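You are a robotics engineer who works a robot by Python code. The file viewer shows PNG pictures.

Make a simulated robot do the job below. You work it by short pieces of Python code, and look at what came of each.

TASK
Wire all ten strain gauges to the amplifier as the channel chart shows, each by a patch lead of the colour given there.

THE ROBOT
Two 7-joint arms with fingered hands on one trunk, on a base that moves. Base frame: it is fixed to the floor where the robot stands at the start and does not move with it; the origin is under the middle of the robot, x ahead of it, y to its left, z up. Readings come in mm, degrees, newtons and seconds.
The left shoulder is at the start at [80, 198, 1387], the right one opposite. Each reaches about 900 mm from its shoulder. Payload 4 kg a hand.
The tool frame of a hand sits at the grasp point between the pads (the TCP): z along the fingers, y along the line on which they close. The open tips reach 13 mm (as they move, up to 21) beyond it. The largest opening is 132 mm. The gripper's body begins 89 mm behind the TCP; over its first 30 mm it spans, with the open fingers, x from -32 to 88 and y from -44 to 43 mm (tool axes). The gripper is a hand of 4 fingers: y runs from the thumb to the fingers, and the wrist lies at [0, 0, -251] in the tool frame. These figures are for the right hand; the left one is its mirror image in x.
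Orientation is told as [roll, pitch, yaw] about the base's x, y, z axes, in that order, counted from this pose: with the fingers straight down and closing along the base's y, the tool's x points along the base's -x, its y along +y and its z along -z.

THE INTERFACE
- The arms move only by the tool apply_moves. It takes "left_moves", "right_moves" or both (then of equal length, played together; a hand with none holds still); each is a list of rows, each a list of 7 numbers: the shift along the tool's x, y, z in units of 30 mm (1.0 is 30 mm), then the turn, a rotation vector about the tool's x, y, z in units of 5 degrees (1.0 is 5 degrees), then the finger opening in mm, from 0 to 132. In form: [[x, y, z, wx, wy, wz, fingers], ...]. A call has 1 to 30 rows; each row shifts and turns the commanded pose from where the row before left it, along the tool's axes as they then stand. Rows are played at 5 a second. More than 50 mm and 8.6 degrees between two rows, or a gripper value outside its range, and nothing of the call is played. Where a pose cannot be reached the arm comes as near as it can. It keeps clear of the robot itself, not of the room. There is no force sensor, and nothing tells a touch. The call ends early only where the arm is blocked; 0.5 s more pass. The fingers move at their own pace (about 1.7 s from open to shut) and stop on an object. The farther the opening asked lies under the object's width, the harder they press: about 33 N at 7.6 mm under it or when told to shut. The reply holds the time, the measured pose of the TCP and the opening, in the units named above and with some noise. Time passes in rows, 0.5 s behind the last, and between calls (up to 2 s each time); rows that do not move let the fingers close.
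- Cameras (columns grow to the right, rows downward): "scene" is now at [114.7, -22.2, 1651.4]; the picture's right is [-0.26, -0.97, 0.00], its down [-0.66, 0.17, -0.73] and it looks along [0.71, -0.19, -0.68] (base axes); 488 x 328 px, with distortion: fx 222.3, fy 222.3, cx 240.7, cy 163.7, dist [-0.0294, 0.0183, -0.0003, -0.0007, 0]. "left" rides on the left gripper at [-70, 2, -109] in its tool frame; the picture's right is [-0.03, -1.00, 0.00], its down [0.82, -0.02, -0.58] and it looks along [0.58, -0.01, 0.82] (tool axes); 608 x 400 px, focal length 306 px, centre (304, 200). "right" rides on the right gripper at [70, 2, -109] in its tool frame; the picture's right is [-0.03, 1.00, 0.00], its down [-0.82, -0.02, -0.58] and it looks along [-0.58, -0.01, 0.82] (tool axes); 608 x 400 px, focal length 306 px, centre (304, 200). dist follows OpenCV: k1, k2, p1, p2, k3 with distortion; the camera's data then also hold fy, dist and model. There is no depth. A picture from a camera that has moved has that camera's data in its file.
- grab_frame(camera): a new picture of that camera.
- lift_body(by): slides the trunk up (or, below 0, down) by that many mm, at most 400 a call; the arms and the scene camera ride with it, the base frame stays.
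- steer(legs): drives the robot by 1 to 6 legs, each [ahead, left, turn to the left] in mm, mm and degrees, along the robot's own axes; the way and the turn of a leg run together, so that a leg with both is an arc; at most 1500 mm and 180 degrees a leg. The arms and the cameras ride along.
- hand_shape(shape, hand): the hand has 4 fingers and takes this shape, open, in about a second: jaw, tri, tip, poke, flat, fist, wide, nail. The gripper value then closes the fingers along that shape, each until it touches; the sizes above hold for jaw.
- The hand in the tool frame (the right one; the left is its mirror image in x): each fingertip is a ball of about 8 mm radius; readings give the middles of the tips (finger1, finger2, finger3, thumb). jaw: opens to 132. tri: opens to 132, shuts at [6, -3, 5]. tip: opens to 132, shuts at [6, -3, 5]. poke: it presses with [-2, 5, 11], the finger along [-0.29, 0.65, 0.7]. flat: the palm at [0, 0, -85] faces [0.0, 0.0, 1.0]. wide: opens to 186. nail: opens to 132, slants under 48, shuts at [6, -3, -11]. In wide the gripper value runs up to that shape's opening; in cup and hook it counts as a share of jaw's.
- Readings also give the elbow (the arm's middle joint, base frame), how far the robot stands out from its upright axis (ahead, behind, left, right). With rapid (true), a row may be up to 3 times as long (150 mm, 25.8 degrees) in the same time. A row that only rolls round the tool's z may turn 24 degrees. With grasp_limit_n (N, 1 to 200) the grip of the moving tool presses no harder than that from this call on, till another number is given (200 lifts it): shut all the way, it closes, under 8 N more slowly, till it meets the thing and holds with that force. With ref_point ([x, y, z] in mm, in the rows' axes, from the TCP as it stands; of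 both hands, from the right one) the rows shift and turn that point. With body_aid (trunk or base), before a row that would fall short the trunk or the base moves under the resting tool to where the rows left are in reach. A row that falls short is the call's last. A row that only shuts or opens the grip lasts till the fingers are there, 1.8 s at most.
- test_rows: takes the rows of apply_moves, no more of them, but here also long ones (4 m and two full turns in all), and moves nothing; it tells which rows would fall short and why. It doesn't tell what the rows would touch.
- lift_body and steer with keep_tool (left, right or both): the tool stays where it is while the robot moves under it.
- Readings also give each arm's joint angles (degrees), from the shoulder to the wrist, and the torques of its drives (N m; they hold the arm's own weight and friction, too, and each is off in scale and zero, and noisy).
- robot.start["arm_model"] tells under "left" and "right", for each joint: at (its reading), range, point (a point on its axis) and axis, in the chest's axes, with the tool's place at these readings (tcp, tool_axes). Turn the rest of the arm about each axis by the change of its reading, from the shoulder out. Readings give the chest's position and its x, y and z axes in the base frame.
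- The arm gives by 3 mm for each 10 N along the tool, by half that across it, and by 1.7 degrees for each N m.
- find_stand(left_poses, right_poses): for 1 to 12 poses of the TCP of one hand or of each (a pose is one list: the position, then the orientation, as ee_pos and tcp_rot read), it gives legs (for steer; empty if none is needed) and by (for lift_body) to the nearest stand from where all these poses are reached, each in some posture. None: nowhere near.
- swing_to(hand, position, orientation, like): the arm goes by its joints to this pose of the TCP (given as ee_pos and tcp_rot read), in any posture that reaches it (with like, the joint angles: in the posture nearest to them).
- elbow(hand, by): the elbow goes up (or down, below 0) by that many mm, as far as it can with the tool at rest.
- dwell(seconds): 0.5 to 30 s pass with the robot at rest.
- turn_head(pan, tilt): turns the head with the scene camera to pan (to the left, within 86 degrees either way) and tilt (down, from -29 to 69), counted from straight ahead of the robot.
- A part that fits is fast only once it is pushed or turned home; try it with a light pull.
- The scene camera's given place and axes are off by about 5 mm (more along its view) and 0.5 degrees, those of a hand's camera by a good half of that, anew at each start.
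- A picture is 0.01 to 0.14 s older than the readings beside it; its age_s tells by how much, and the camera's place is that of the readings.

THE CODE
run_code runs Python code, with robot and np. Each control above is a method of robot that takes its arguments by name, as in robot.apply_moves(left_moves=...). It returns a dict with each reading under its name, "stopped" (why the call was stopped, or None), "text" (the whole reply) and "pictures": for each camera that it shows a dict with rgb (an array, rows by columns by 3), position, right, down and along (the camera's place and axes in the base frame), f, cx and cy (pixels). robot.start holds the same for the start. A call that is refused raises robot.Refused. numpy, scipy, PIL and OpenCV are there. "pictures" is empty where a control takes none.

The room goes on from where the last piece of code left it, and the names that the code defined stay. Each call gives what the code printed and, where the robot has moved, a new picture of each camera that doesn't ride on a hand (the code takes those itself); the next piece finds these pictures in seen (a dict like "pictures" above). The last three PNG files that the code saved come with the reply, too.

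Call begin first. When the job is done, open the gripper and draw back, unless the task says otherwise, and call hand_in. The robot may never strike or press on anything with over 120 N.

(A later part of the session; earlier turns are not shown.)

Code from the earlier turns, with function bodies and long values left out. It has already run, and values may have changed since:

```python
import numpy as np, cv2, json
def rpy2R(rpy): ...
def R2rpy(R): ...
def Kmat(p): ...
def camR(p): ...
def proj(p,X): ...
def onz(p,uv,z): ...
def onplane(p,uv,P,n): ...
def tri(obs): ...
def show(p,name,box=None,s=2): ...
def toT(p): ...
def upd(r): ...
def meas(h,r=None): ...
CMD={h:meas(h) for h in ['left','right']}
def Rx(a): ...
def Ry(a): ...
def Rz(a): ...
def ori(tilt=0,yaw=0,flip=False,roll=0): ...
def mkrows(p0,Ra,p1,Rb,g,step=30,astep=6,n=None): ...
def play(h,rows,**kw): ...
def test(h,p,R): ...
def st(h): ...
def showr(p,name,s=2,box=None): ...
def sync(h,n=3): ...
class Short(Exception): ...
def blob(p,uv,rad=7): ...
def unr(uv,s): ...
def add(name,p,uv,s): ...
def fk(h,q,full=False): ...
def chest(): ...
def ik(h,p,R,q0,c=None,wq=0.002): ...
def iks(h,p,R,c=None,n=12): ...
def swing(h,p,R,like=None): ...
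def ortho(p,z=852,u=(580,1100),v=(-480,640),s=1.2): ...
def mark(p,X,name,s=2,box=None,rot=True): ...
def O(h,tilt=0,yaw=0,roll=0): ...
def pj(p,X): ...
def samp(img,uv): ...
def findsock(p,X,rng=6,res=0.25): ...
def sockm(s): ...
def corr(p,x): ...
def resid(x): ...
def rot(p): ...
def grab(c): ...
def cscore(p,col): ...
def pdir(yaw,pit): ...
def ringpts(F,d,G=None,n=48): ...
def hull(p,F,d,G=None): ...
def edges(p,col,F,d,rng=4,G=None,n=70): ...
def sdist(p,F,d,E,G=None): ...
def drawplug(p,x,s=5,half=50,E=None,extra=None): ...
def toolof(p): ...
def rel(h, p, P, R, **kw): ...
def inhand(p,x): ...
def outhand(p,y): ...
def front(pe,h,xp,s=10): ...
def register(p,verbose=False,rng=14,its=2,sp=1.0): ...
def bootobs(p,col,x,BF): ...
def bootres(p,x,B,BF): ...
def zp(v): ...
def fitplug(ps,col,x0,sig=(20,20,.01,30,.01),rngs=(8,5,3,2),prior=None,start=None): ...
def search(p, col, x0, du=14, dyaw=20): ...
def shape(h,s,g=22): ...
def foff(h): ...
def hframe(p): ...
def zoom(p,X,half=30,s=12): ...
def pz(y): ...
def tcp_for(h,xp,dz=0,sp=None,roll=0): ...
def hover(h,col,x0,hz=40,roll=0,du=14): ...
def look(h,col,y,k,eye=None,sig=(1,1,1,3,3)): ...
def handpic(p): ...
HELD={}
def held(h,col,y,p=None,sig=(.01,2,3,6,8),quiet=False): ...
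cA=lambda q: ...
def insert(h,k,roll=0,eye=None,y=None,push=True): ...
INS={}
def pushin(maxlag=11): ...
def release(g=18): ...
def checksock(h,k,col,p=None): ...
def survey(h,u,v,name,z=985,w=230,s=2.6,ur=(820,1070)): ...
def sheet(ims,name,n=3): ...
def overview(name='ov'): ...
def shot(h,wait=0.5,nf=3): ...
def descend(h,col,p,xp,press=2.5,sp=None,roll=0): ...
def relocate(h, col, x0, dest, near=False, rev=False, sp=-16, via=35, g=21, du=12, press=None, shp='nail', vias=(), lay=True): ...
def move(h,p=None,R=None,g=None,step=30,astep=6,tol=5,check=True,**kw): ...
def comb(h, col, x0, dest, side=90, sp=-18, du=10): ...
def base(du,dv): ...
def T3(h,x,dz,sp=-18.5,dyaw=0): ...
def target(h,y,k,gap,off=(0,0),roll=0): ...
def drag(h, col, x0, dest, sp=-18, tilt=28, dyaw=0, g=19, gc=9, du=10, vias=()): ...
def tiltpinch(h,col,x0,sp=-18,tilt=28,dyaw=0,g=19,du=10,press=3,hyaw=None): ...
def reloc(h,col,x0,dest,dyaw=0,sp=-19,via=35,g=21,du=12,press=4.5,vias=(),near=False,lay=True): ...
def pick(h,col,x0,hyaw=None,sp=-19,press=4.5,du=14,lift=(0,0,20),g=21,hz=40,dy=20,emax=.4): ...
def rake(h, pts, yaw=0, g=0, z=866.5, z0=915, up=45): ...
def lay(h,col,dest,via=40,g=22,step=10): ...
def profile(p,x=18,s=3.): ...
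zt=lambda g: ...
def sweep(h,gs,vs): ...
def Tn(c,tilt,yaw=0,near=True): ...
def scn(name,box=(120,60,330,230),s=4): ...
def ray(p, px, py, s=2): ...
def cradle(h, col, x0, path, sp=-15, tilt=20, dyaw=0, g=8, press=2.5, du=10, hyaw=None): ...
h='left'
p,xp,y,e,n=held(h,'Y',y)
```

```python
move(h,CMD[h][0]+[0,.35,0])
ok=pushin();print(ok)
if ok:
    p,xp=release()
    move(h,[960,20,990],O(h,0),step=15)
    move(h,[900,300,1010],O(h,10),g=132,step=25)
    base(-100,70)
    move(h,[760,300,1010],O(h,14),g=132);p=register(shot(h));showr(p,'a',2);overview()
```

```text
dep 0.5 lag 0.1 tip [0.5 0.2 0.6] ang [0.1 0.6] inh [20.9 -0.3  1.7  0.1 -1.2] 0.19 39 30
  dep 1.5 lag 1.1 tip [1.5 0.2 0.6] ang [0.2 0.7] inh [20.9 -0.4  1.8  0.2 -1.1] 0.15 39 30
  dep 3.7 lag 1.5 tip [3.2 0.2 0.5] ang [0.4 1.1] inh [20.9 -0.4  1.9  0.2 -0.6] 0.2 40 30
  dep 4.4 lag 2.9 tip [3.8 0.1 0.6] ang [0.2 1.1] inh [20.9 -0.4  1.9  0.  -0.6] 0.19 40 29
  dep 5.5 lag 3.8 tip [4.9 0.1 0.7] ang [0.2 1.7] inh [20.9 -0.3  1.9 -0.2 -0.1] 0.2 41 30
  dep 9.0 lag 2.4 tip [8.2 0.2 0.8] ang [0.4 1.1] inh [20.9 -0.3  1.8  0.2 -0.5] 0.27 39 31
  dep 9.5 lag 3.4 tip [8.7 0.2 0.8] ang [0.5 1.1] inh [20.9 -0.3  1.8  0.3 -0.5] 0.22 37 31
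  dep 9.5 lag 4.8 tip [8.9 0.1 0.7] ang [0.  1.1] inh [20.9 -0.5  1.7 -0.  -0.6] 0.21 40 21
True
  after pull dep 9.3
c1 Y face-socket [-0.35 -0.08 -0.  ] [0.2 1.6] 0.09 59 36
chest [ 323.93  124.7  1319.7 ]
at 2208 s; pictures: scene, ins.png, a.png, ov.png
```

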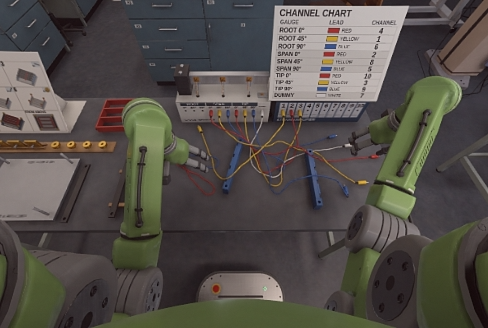

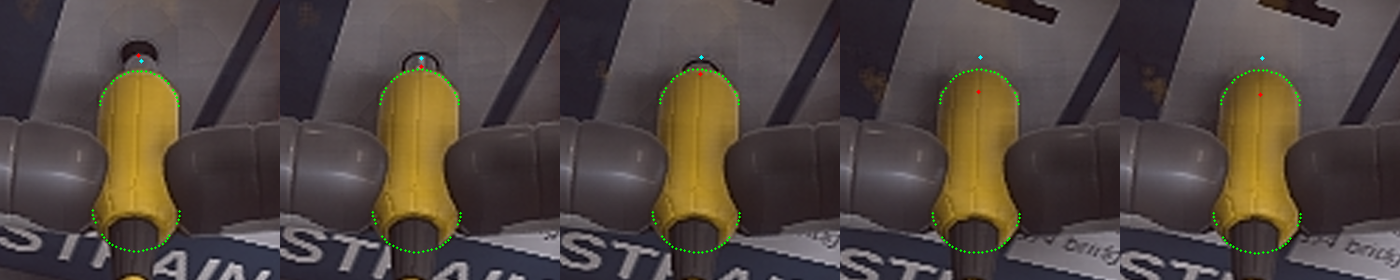

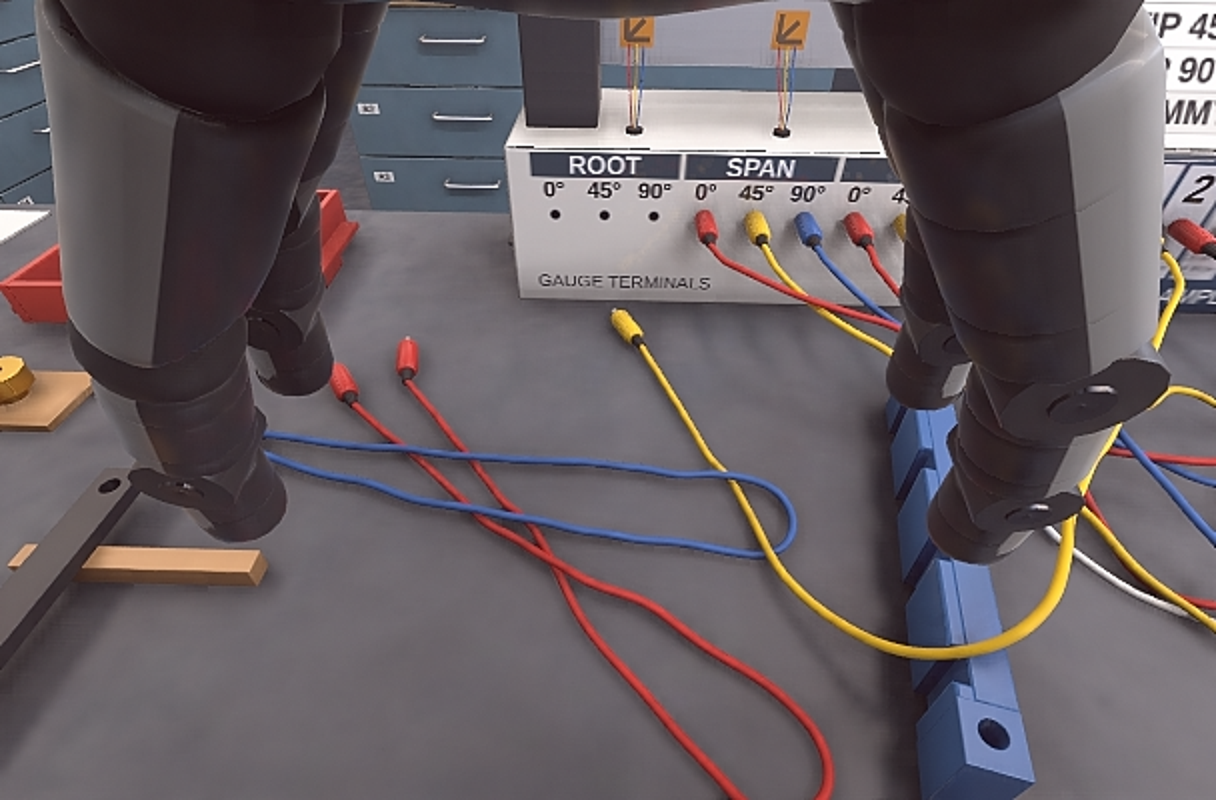

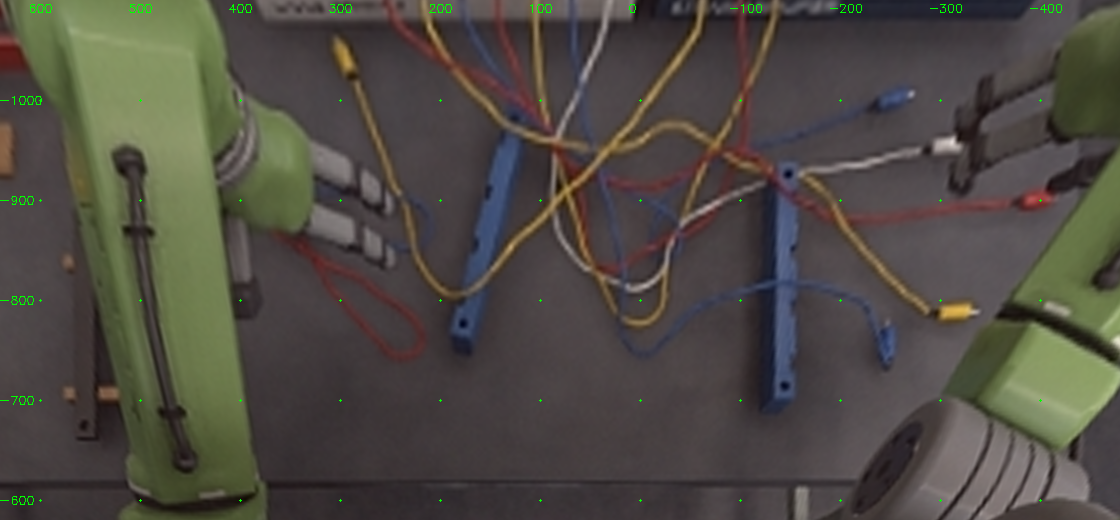

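```python
base(90,40)
move(h,[870,340,1000],O(h,8),g=132);p=register(shot(h));print(p['nreg'])
show(ortho(p,857,(800,1070),(130,580),2.6),'sv',s=1)
```

```text
chest [ 412.49  164.8  1321.1 ]
38
at 2213 s; pictures: scene, sv.png
```

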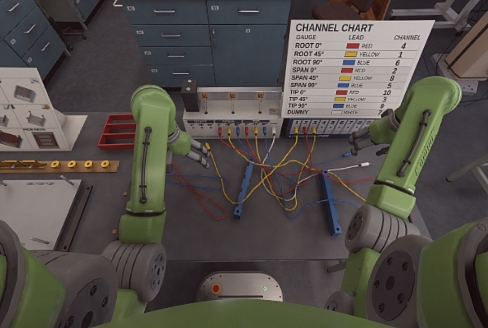

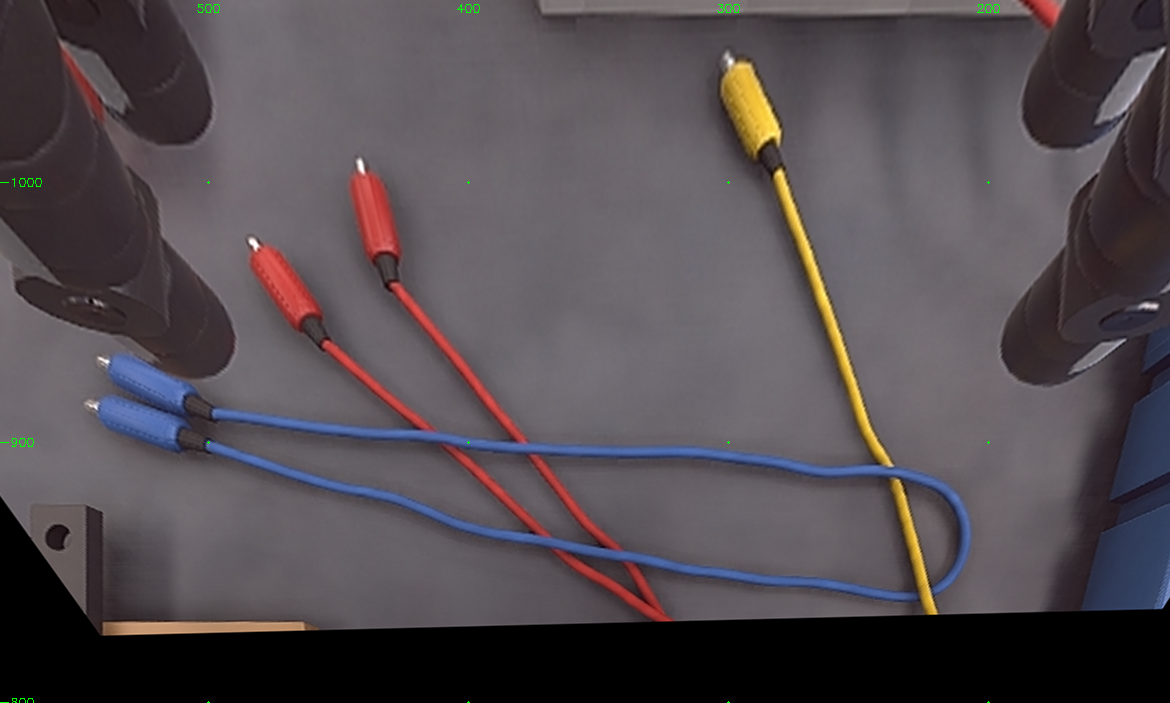

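```python
rake(h,[(950,243),(935,310)],yaw=15,z=865,z0=950)
xRL=cradle(h,'R',[972,480,35],[(1005,492,25),(1042,488,12)])
xBN=cradle(h,'B',[912,541,74],[(893,505,78),(868,462,86)],sp=-14)
move(h,[880,440,950],O(h,0,40),step=20)
move(h,[880,400,1000],O(h,8),g=132);p=register(shot(h));print(p['nreg'])
show(ortho(p,857,(800,1070),(170,620),2.6),'sv',s=1)
```

```text
hover [967.35 478.93 859.12  35.67  -0.  ] 0.11 61 0
laid [1050.32  503.4   859.13    2.      0.  ] 9.0 0
hover [910.01 535.69 859.22  70.93  -0.  ] 0.11 61 0
laid [878.78 467.67 859.09  55.75  -0.  ] 0.05 61
25
at 2269 s; pictures: scene, rake.png, reloc.png, sv.png
```

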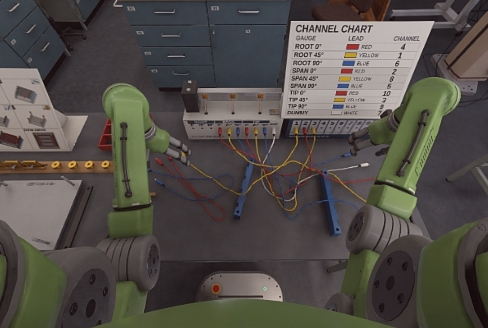

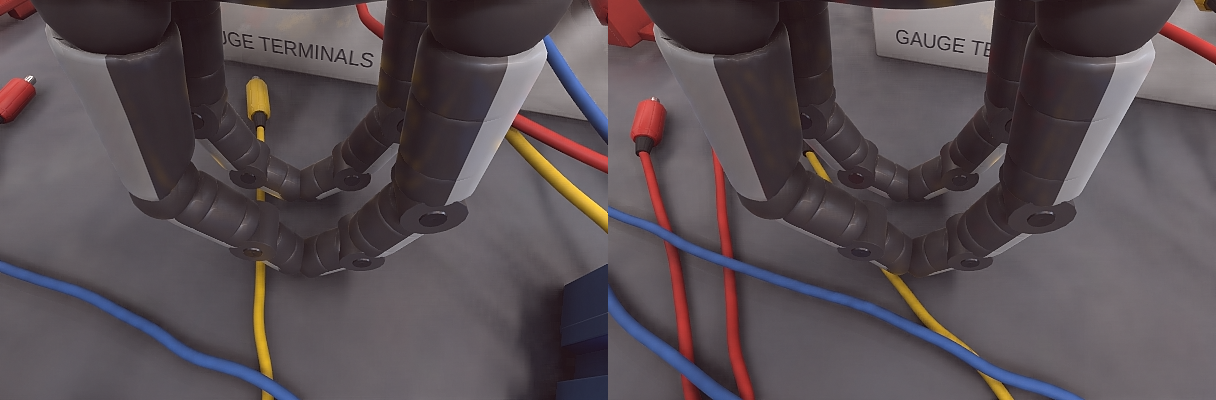

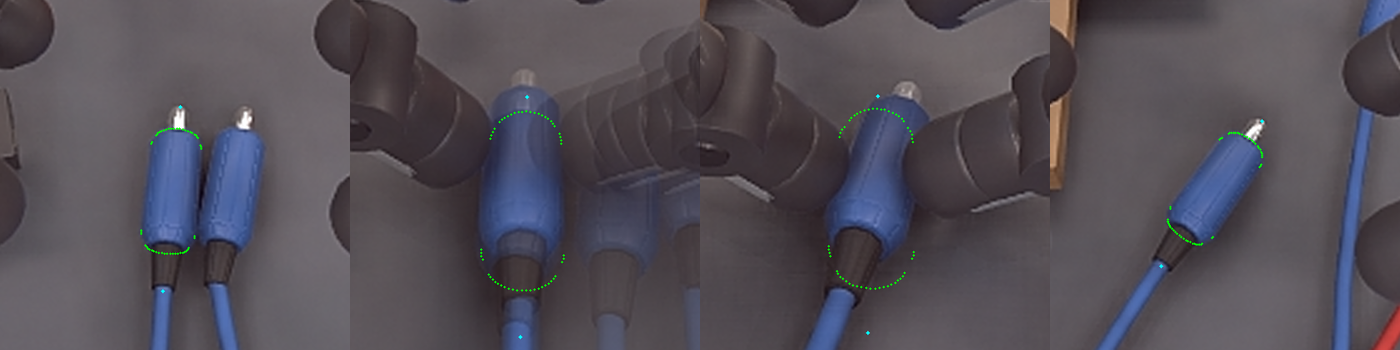

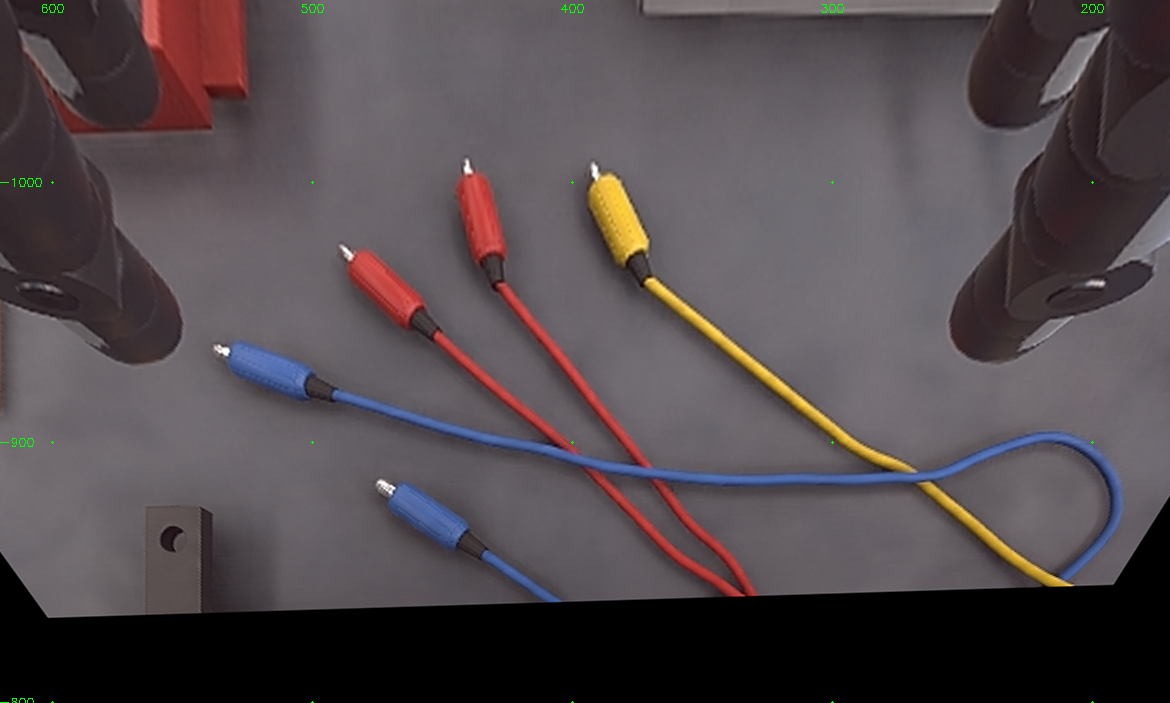

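```python
xBF=cradle(h,'B',[933,530,70],[(946,575,76)],sp=-17,press=4)
move(h,[880,470,950],O(h,0,40),step=20)
move(h,[880,440,1000],O(h,8),g=132);p=register(shot(h));print(p['nreg'])
show(ortho(p,857,(800,1070),(220,670),2.6),'sv',s=1)
```

```text
hover [930.88 528.56 859.2   68.82  -0.  ] 0.08 61 0
laid [945.09 575.42 859.27  75.55  -0.  ] 0.1 61
14
at 2291 s; pictures: scene, reloc.png, sv.png
```

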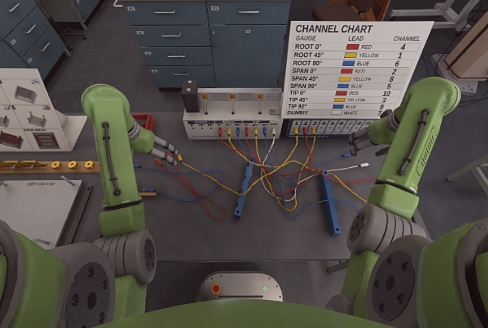

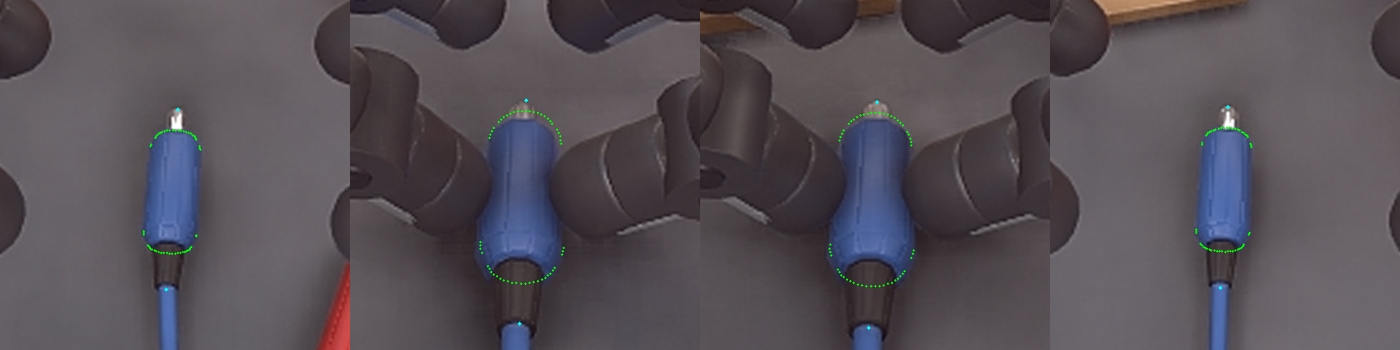

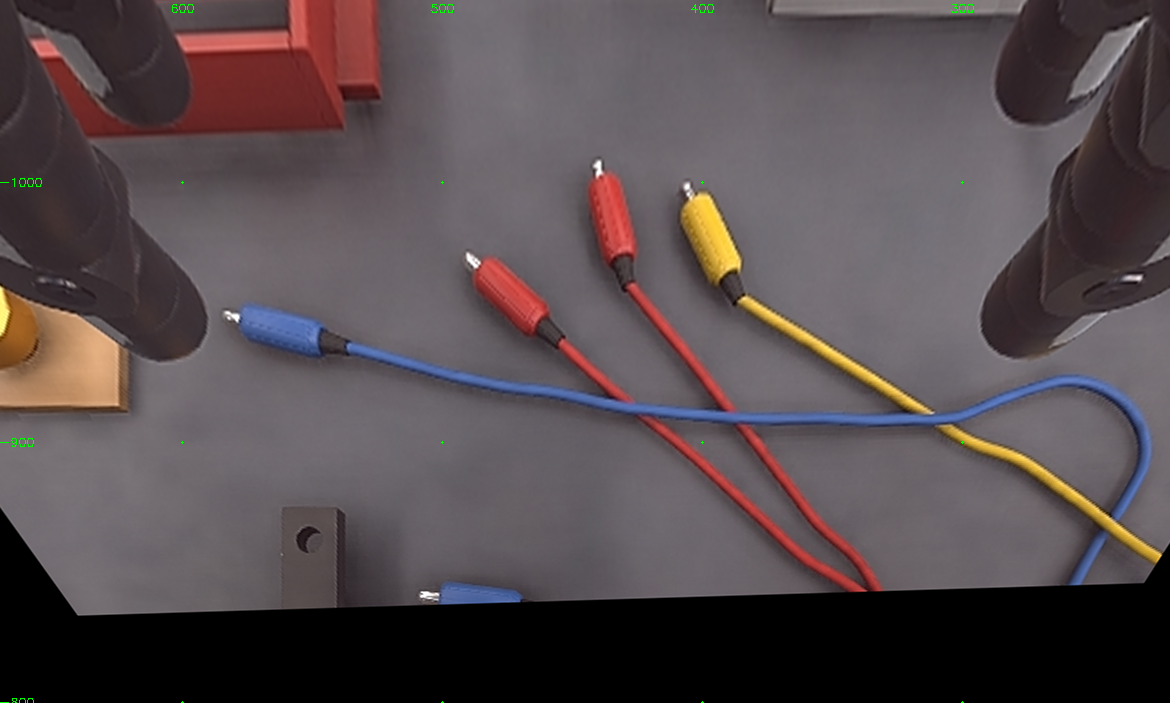

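```python
y=pick(h,'B',[945,575,76],hz=50,g=20)
move(h,[925,520,940],O(h,0,70),step=10)
move(h,[950,400,965],O(h,0,35),step=10,astep=4)
move(h,[985,290,972],O(h,0,0),step=10,astep=4)
p,xp,y,e,n=held(h,'B',y);HELD[h]=('B',y);showr(p,'a',1.6);overview()
```

```text
hover [944.5  573.55 859.27  75.36  -0.  ] 0.12 60 0
down 0.13 59 0 [19.67 -1.13  0.46 -0.39  0.05]
held [19.67 -0.82  2.59 -0.24  1.56] 0.19 42
free fit [21.08 -0.85  1.5  -0.49  2.78]
held [20.99 -0.85  1.56 -0.48  2.7 ] 0.18 42
seat 0.6
held [20.99 -0.88  1.23 -0.48  2.09] 0.16 42
at 2319 s; pictures: scene, pick.png, a.png, ov.png
```

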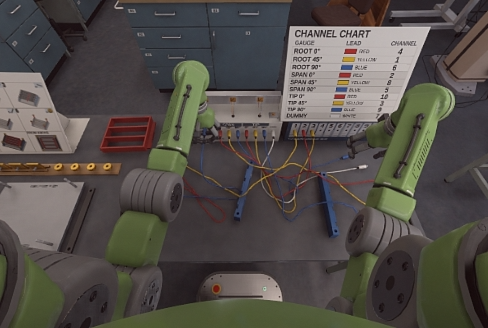

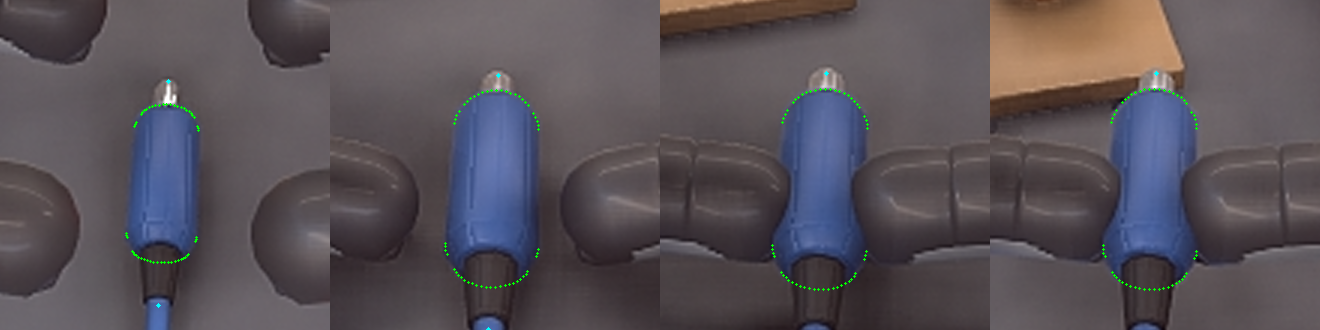

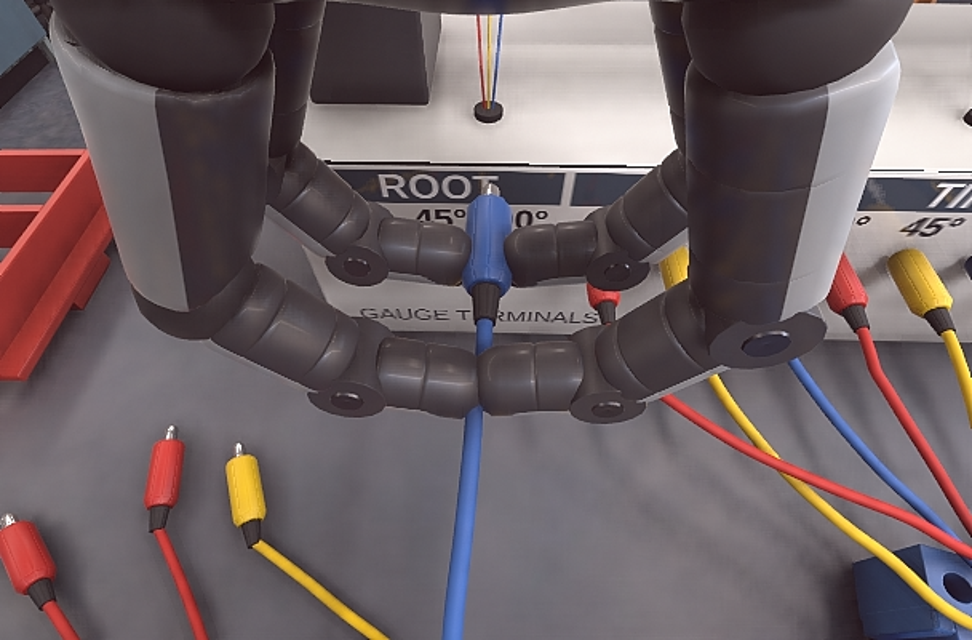

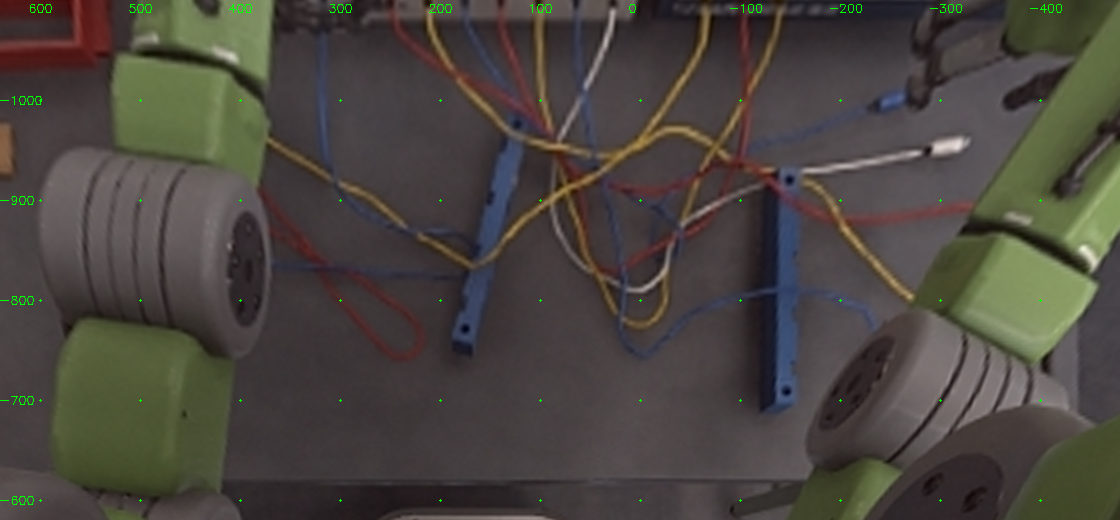

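```python
insert(h,'g3',roll=-18,push=False)
showr(INS['p'],'a',1.5)
t=INS['t']
if np.abs(t[1:]).max()<.7:
    move(h,CMD[h][0]-np.r_[0,t[1:]]*.7)
    ok=pushin();print(ok)
    if ok:
        p,xp=release()
        move(h,[960,330,985],O(h,0),step=15)
        move(h,[810,340,1000],O(h,14),g=132);p=register(shot(h));showr(p,'b',2)
```

```text
held [20.99 -0.88  0.8  -0.61  0.76] 0.09 41
 tip [-7.19 -0.63 -0.43] [-0.3 -0. ] 25
 tip [-3.22 -0.12 -0.53] [-0.4 -0.2] 27
 tip [-1.01  0.24  0.25] [-0.   1.9] 24
  dep 0.5 lag 0.5 tip [0.5 0.3 0.4] ang [-0.1  1.6] inh [21.  -1.   0.8 -1.   2.5] 0.15 42 24
  dep 2.5 lag 0.5 tip [ 2.5 -0.3 -0.1] ang [-0.4  1.7] inh [21.  -1.1  0.7 -1.4  2.5] 0.16 42 25
  dep 3.1 lag 1.3 tip [ 3.7 -0.5 -0.7] ang [-1.2  0.1] inh [21.  -1.2  0.6 -1.5  0.7] 0.18 41 23
  dep 4.8 lag 2.1 tip [ 4.9 -0.3 -0.1] ang [-0.2  2.7] inh [21.  -1.1  0.9 -1.5  3.6] 0.19 40 22
  dep 6.0 lag 2.9 tip [ 6.1 -0.4 -0.1] ang [-0.6  3.1] inh [21.  -1.4  0.8 -1.9  3.8] 0.22 39 22
  dep 6.4 lag 3.9 tip [ 7.1 -0.5 -0.8] ang [-1.2  0.7] inh [21.  -1.3  0.5 -1.7  1.4] 0.18 39 22
  dep 9.8 lag 2.4 tip [10.6 -0.6 -0.9] ang [-1.1  0. ] inh [21.  -1.2  0.3 -1.4  0.8] 0.25 40 24
  dep 10.5 lag 3.3 tip [11.2 -0.6 -0.8] ang [-1.1  0.1] inh [21.  -1.2  0.3 -1.5  0.9] 0.21 39 20
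  dep 10.6 lag 4.5 tip [11.5 -0.7 -0.9] ang [-0.8  0.7] inh [21.  -1.2  0.3 -1.3  1.5] 0.26 39 20
True
  after pull dep 10.2
g3 B face-socket [ 0.19 -0.15 -0.  ] [0.2 0.9] 0.17 60 22
at 2346 s; pictures: scene, a.png, ins.png, b.png
```

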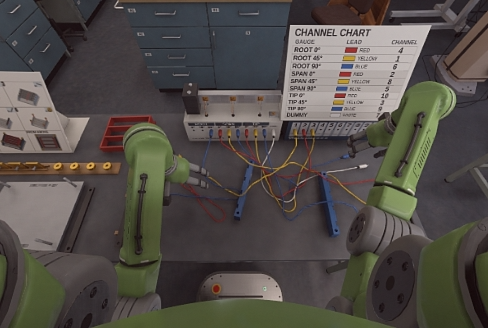

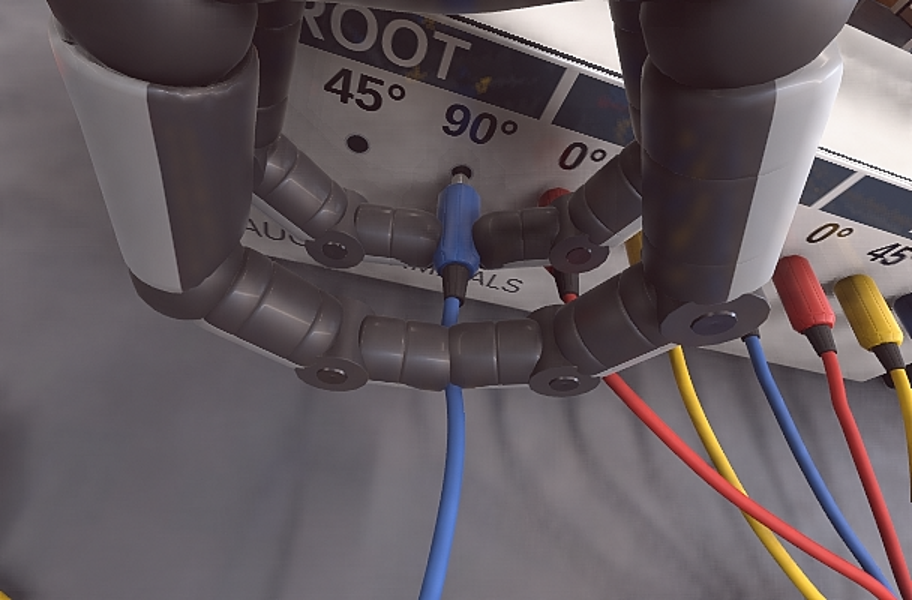

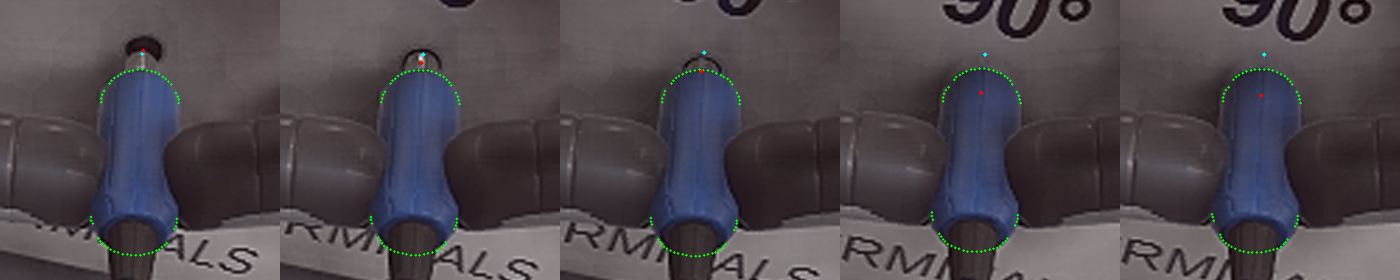

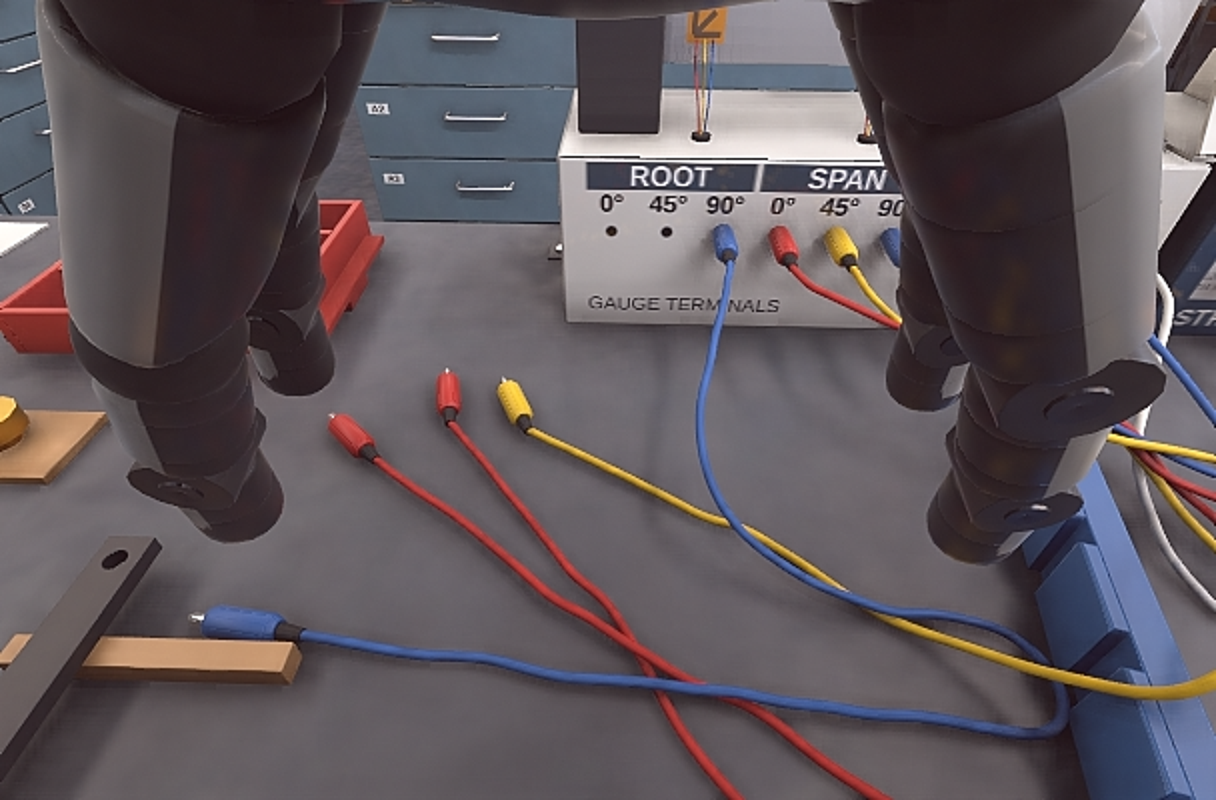

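```python
xY=cradle(h,'Y',[993,402,24],[(992,372,36)],sp=-16,press=4)
move(h,[930,380,950],O(h,0,20),step=20)
move(h,[880,380,1000],O(h,8),g=132);p=register(shot(h));print(p['nreg'])
show(ortho(p,857,(800,1070),(160,610),2.6),'sv',s=1)
```

```text
hover [989.97 402.02 858.99  25.67  -0.  ] 0.04 61 0
laid [993.76 370.27 858.95  32.93  -0.  ] 0.05 61
33
at 2367 s; pictures: scene, reloc.png, sv.png
```

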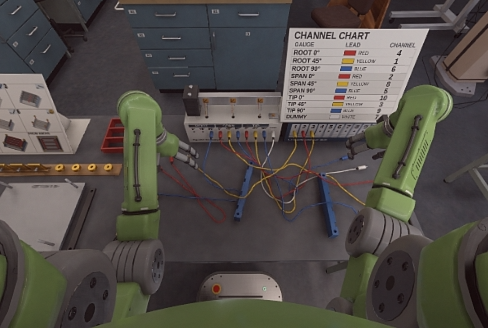

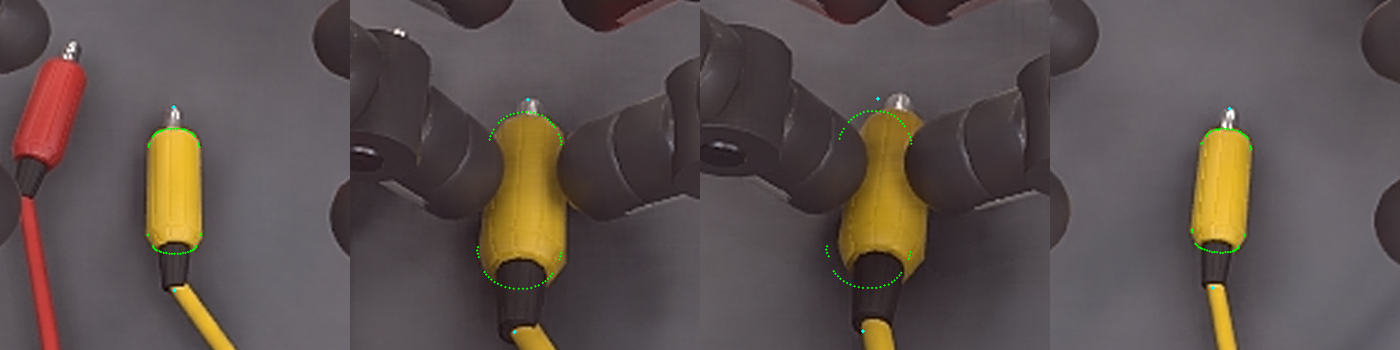

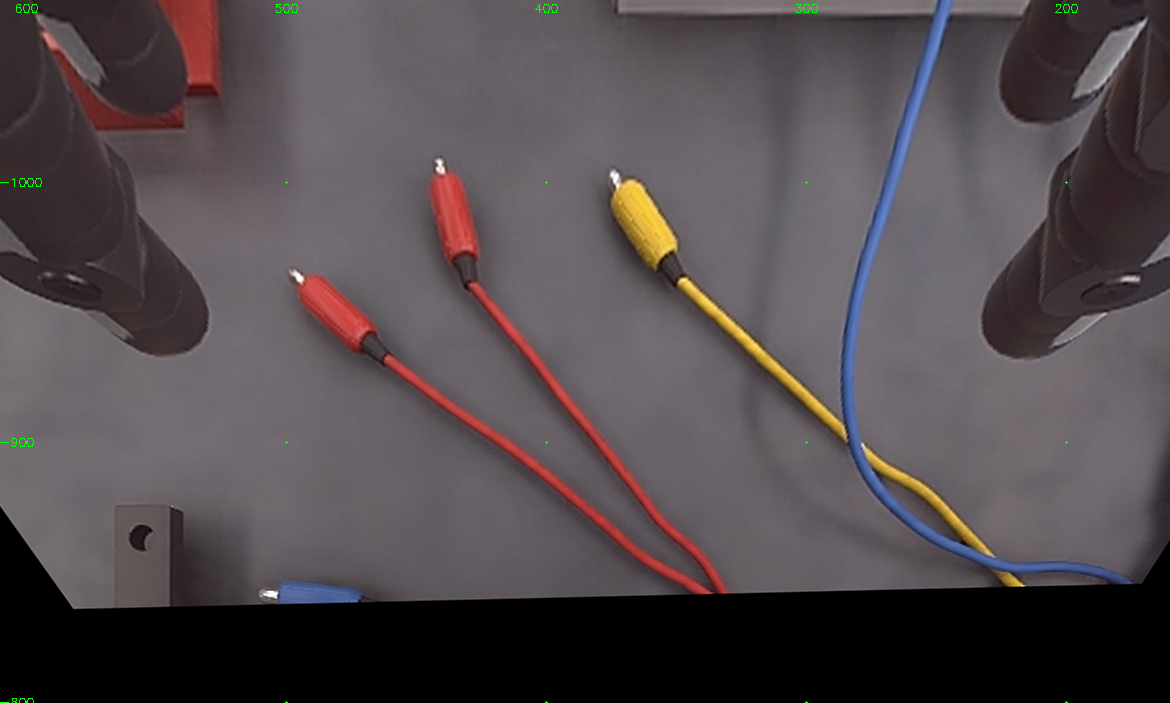

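```python
y=pick(h,'Y',[994,370,33],hyaw=39,hz=50,g=20)
move(h,[890,410,900],O(h,0,65),step=8,astep=3);overview('ov1')
upd(robot.steer(legs=[[-140,0,0]],keep_tool='left'));sync('left',1);sync('right',1);print(chest()[0]);st(h)
move(h,[800,415,905],O(h,0,88),step=8,astep=3);overview('ov2')
```

```text
hover [993.17 370.38 858.94  33.1    0.  ] 0.1 60 3
down 0.17 59 0 [17.61 -1.07  2.04 -5.83  0.23]
held [17.7  -0.42  2.58 -0.4  -2.25] 0.22 39
free fit [19.8  -0.35  0.92 -0.51 -0.57]
held [19.44 -0.37  1.21 -0.51 -0.85] 0.14 41
seat 1.5
[ 274.44  166.43 1339.1 ]
left p [890.18 411.04 899.5 ] err [ 0.19  0.06 -0.1 ] aerr [ 0. -0. -0.] w 0.7 q [5.3, 21.1, 52.8, 19.3, 37.9, -114.1, 8.0]
at 2393 s; pictures: scene, pick.png, ov1.png, ov2.png
```

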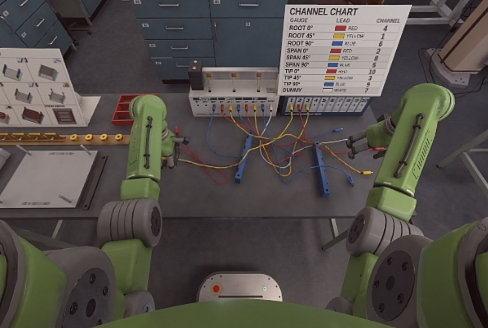

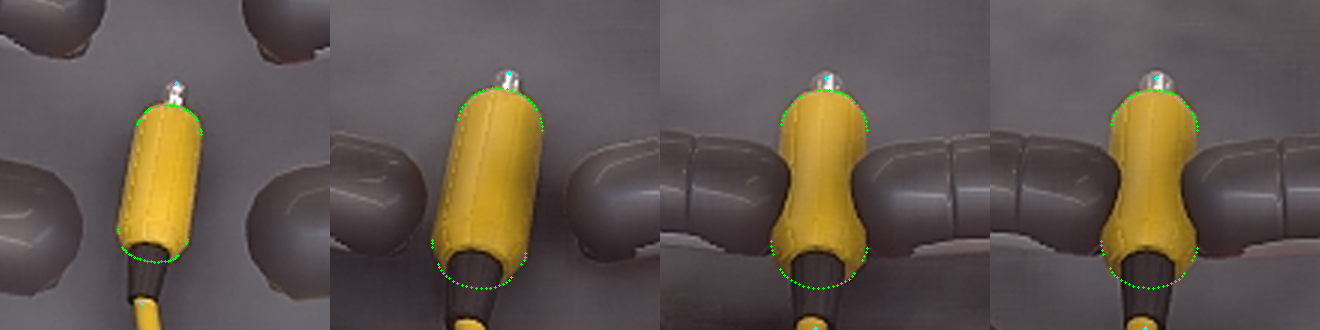

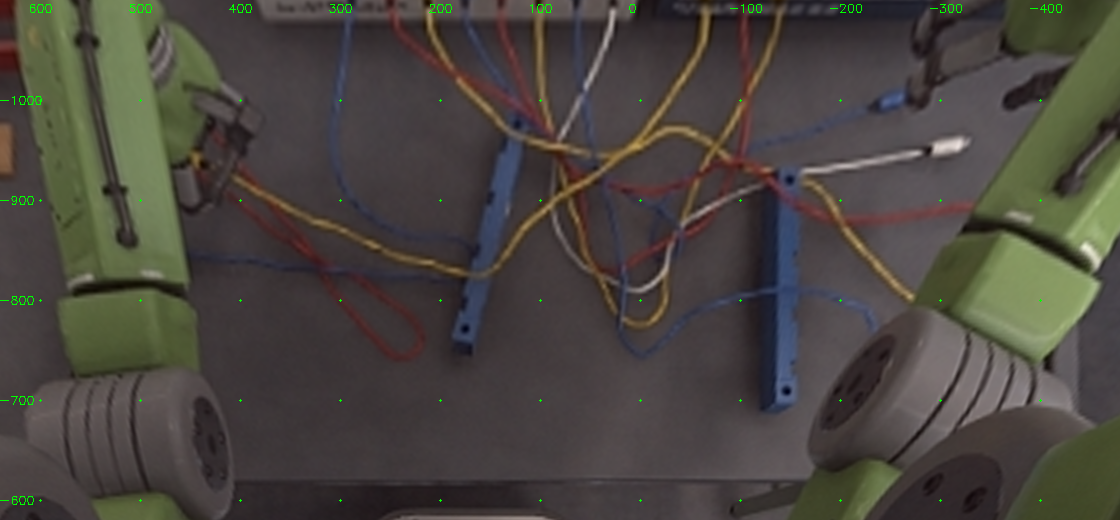

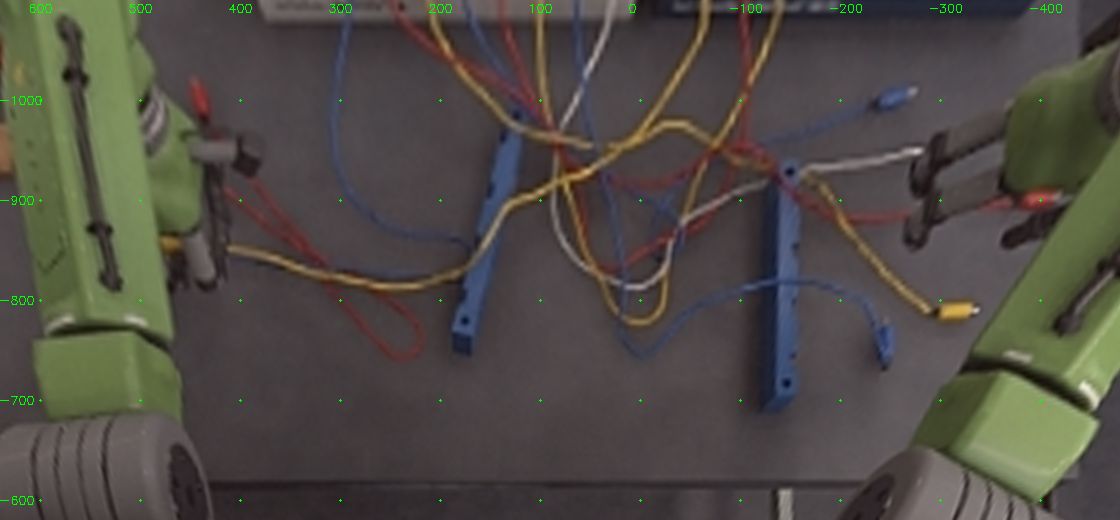

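```python
st(h)
move(h,[730,360,905],O(h,0,100),step=8,astep=3);st(h)
xY=lay(h,'Y',[668,350,115],via=35,step=8);st(h)
move(h,[700,360,960],O(h,0,60),step=20)
move(h,[700,340,1000],O(h,12),g=132);p=register(shot(h));showr(p,'a',2);overview()
```

```text
left p [800.03 414.72 904.7 ] err [ 0.02 -0.18 -0.19] aerr [ 0.13  0.06 -0.08] w 0.7 q [6.6, -9.7, 80.5, 26.6, 41.0, -120.4, 32.6]
left p [729.4  361.16 904.1 ] err [-0.39  0.75 -0.58] aerr [-0.02  0.13 -0.14] w 0.7 q [-0.3, -31.9, 87.9, 45.2, 44.9, -126.6, 55.2]
laid [640.44 332.11 858.91 143.88  -0.  ] 0.05 44
left p [683.99 316.54 895.4 ] err [ 0.23  0.04 -0.49] aerr [-0.23  0.04 -0.01] w 22.0 q [-7.8, -43.4, 87.8, 57.4, 45.7, -127.4, 78.4]
at 2410 s; pictures: scene, a.png, ov.png
```

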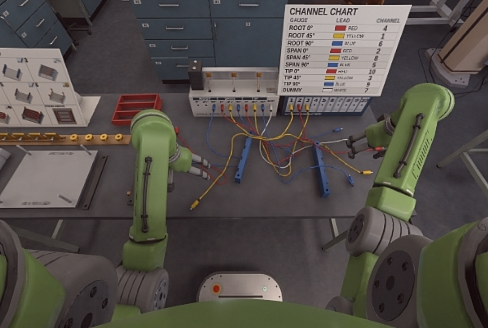

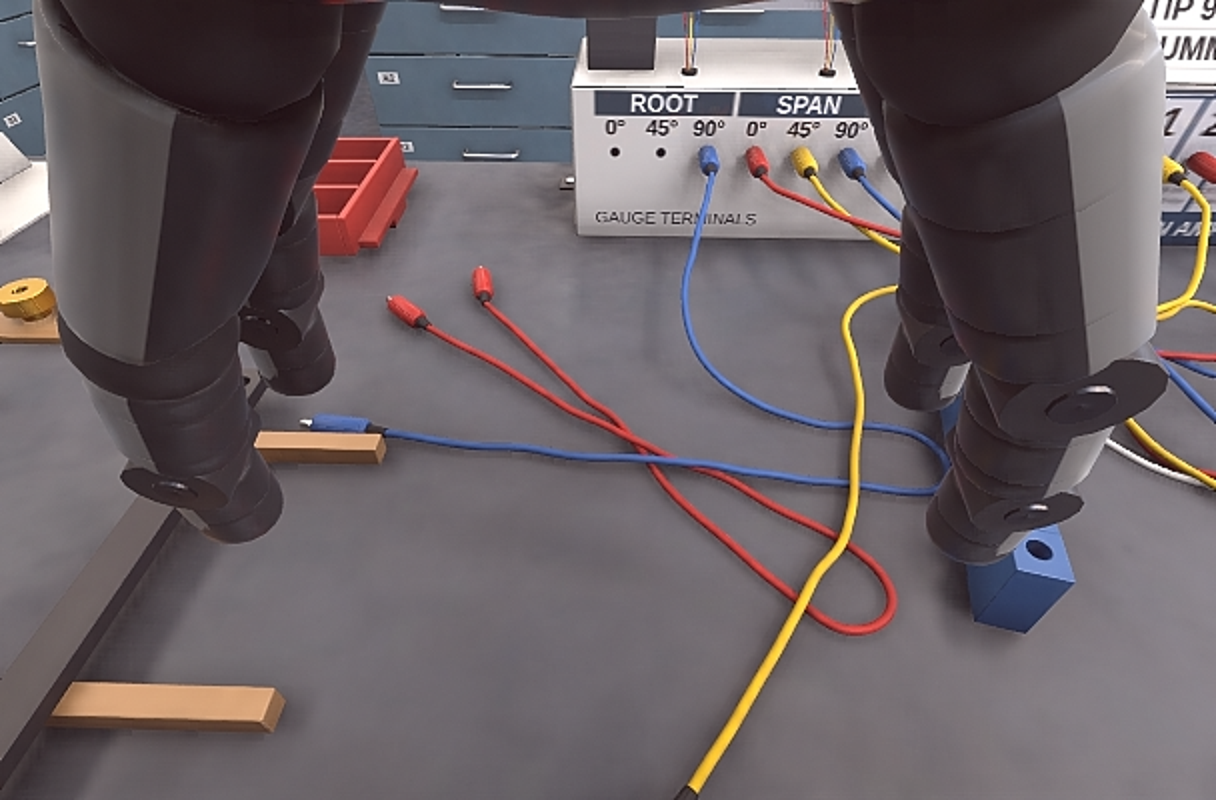

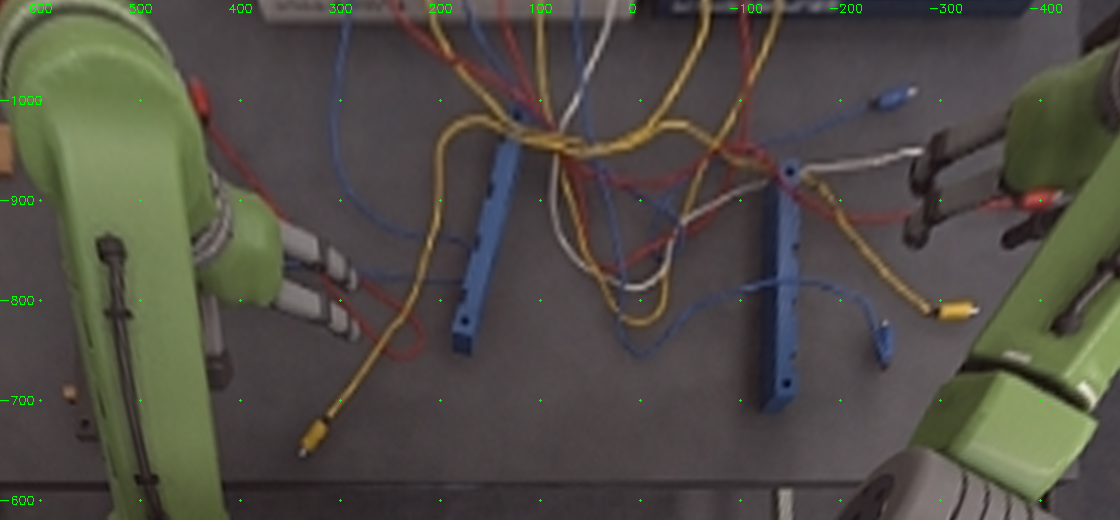

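```python
move(h,[760,380,1000],O(h,10),g=60)
base(130,0)
xRR=cradle(h,'R',[1001,439,16],[(1018,392,4)],sp=-17,press=4)
xRL=cradle(h,'R',[960,491,50],[(1000,456,24)],sp=-17,press=4)
move(h,[870,420,1000],O(h,8),g=132);p=register(shot(h));print(p['nreg'])
show(ortho(p,857,(800,1070),(200,650),2.6),'sv',s=1)
```

```text
chest [ 403.41  164.89 1338.5 ]
hover [997.09 438.36 859.05  14.47   0.  ] 0.05 61 4
laid [1018.08  392.91  858.98   10.21   -0.  ] 0.1 60
hover [957.13 490.18 859.14  47.8    0.  ] 0.11 61 0
laid [998.59 456.77 859.08  32.48  -0.  ] 0.06 60
17
at 2450 s; pictures: scene, reloc.png, sv.png
```

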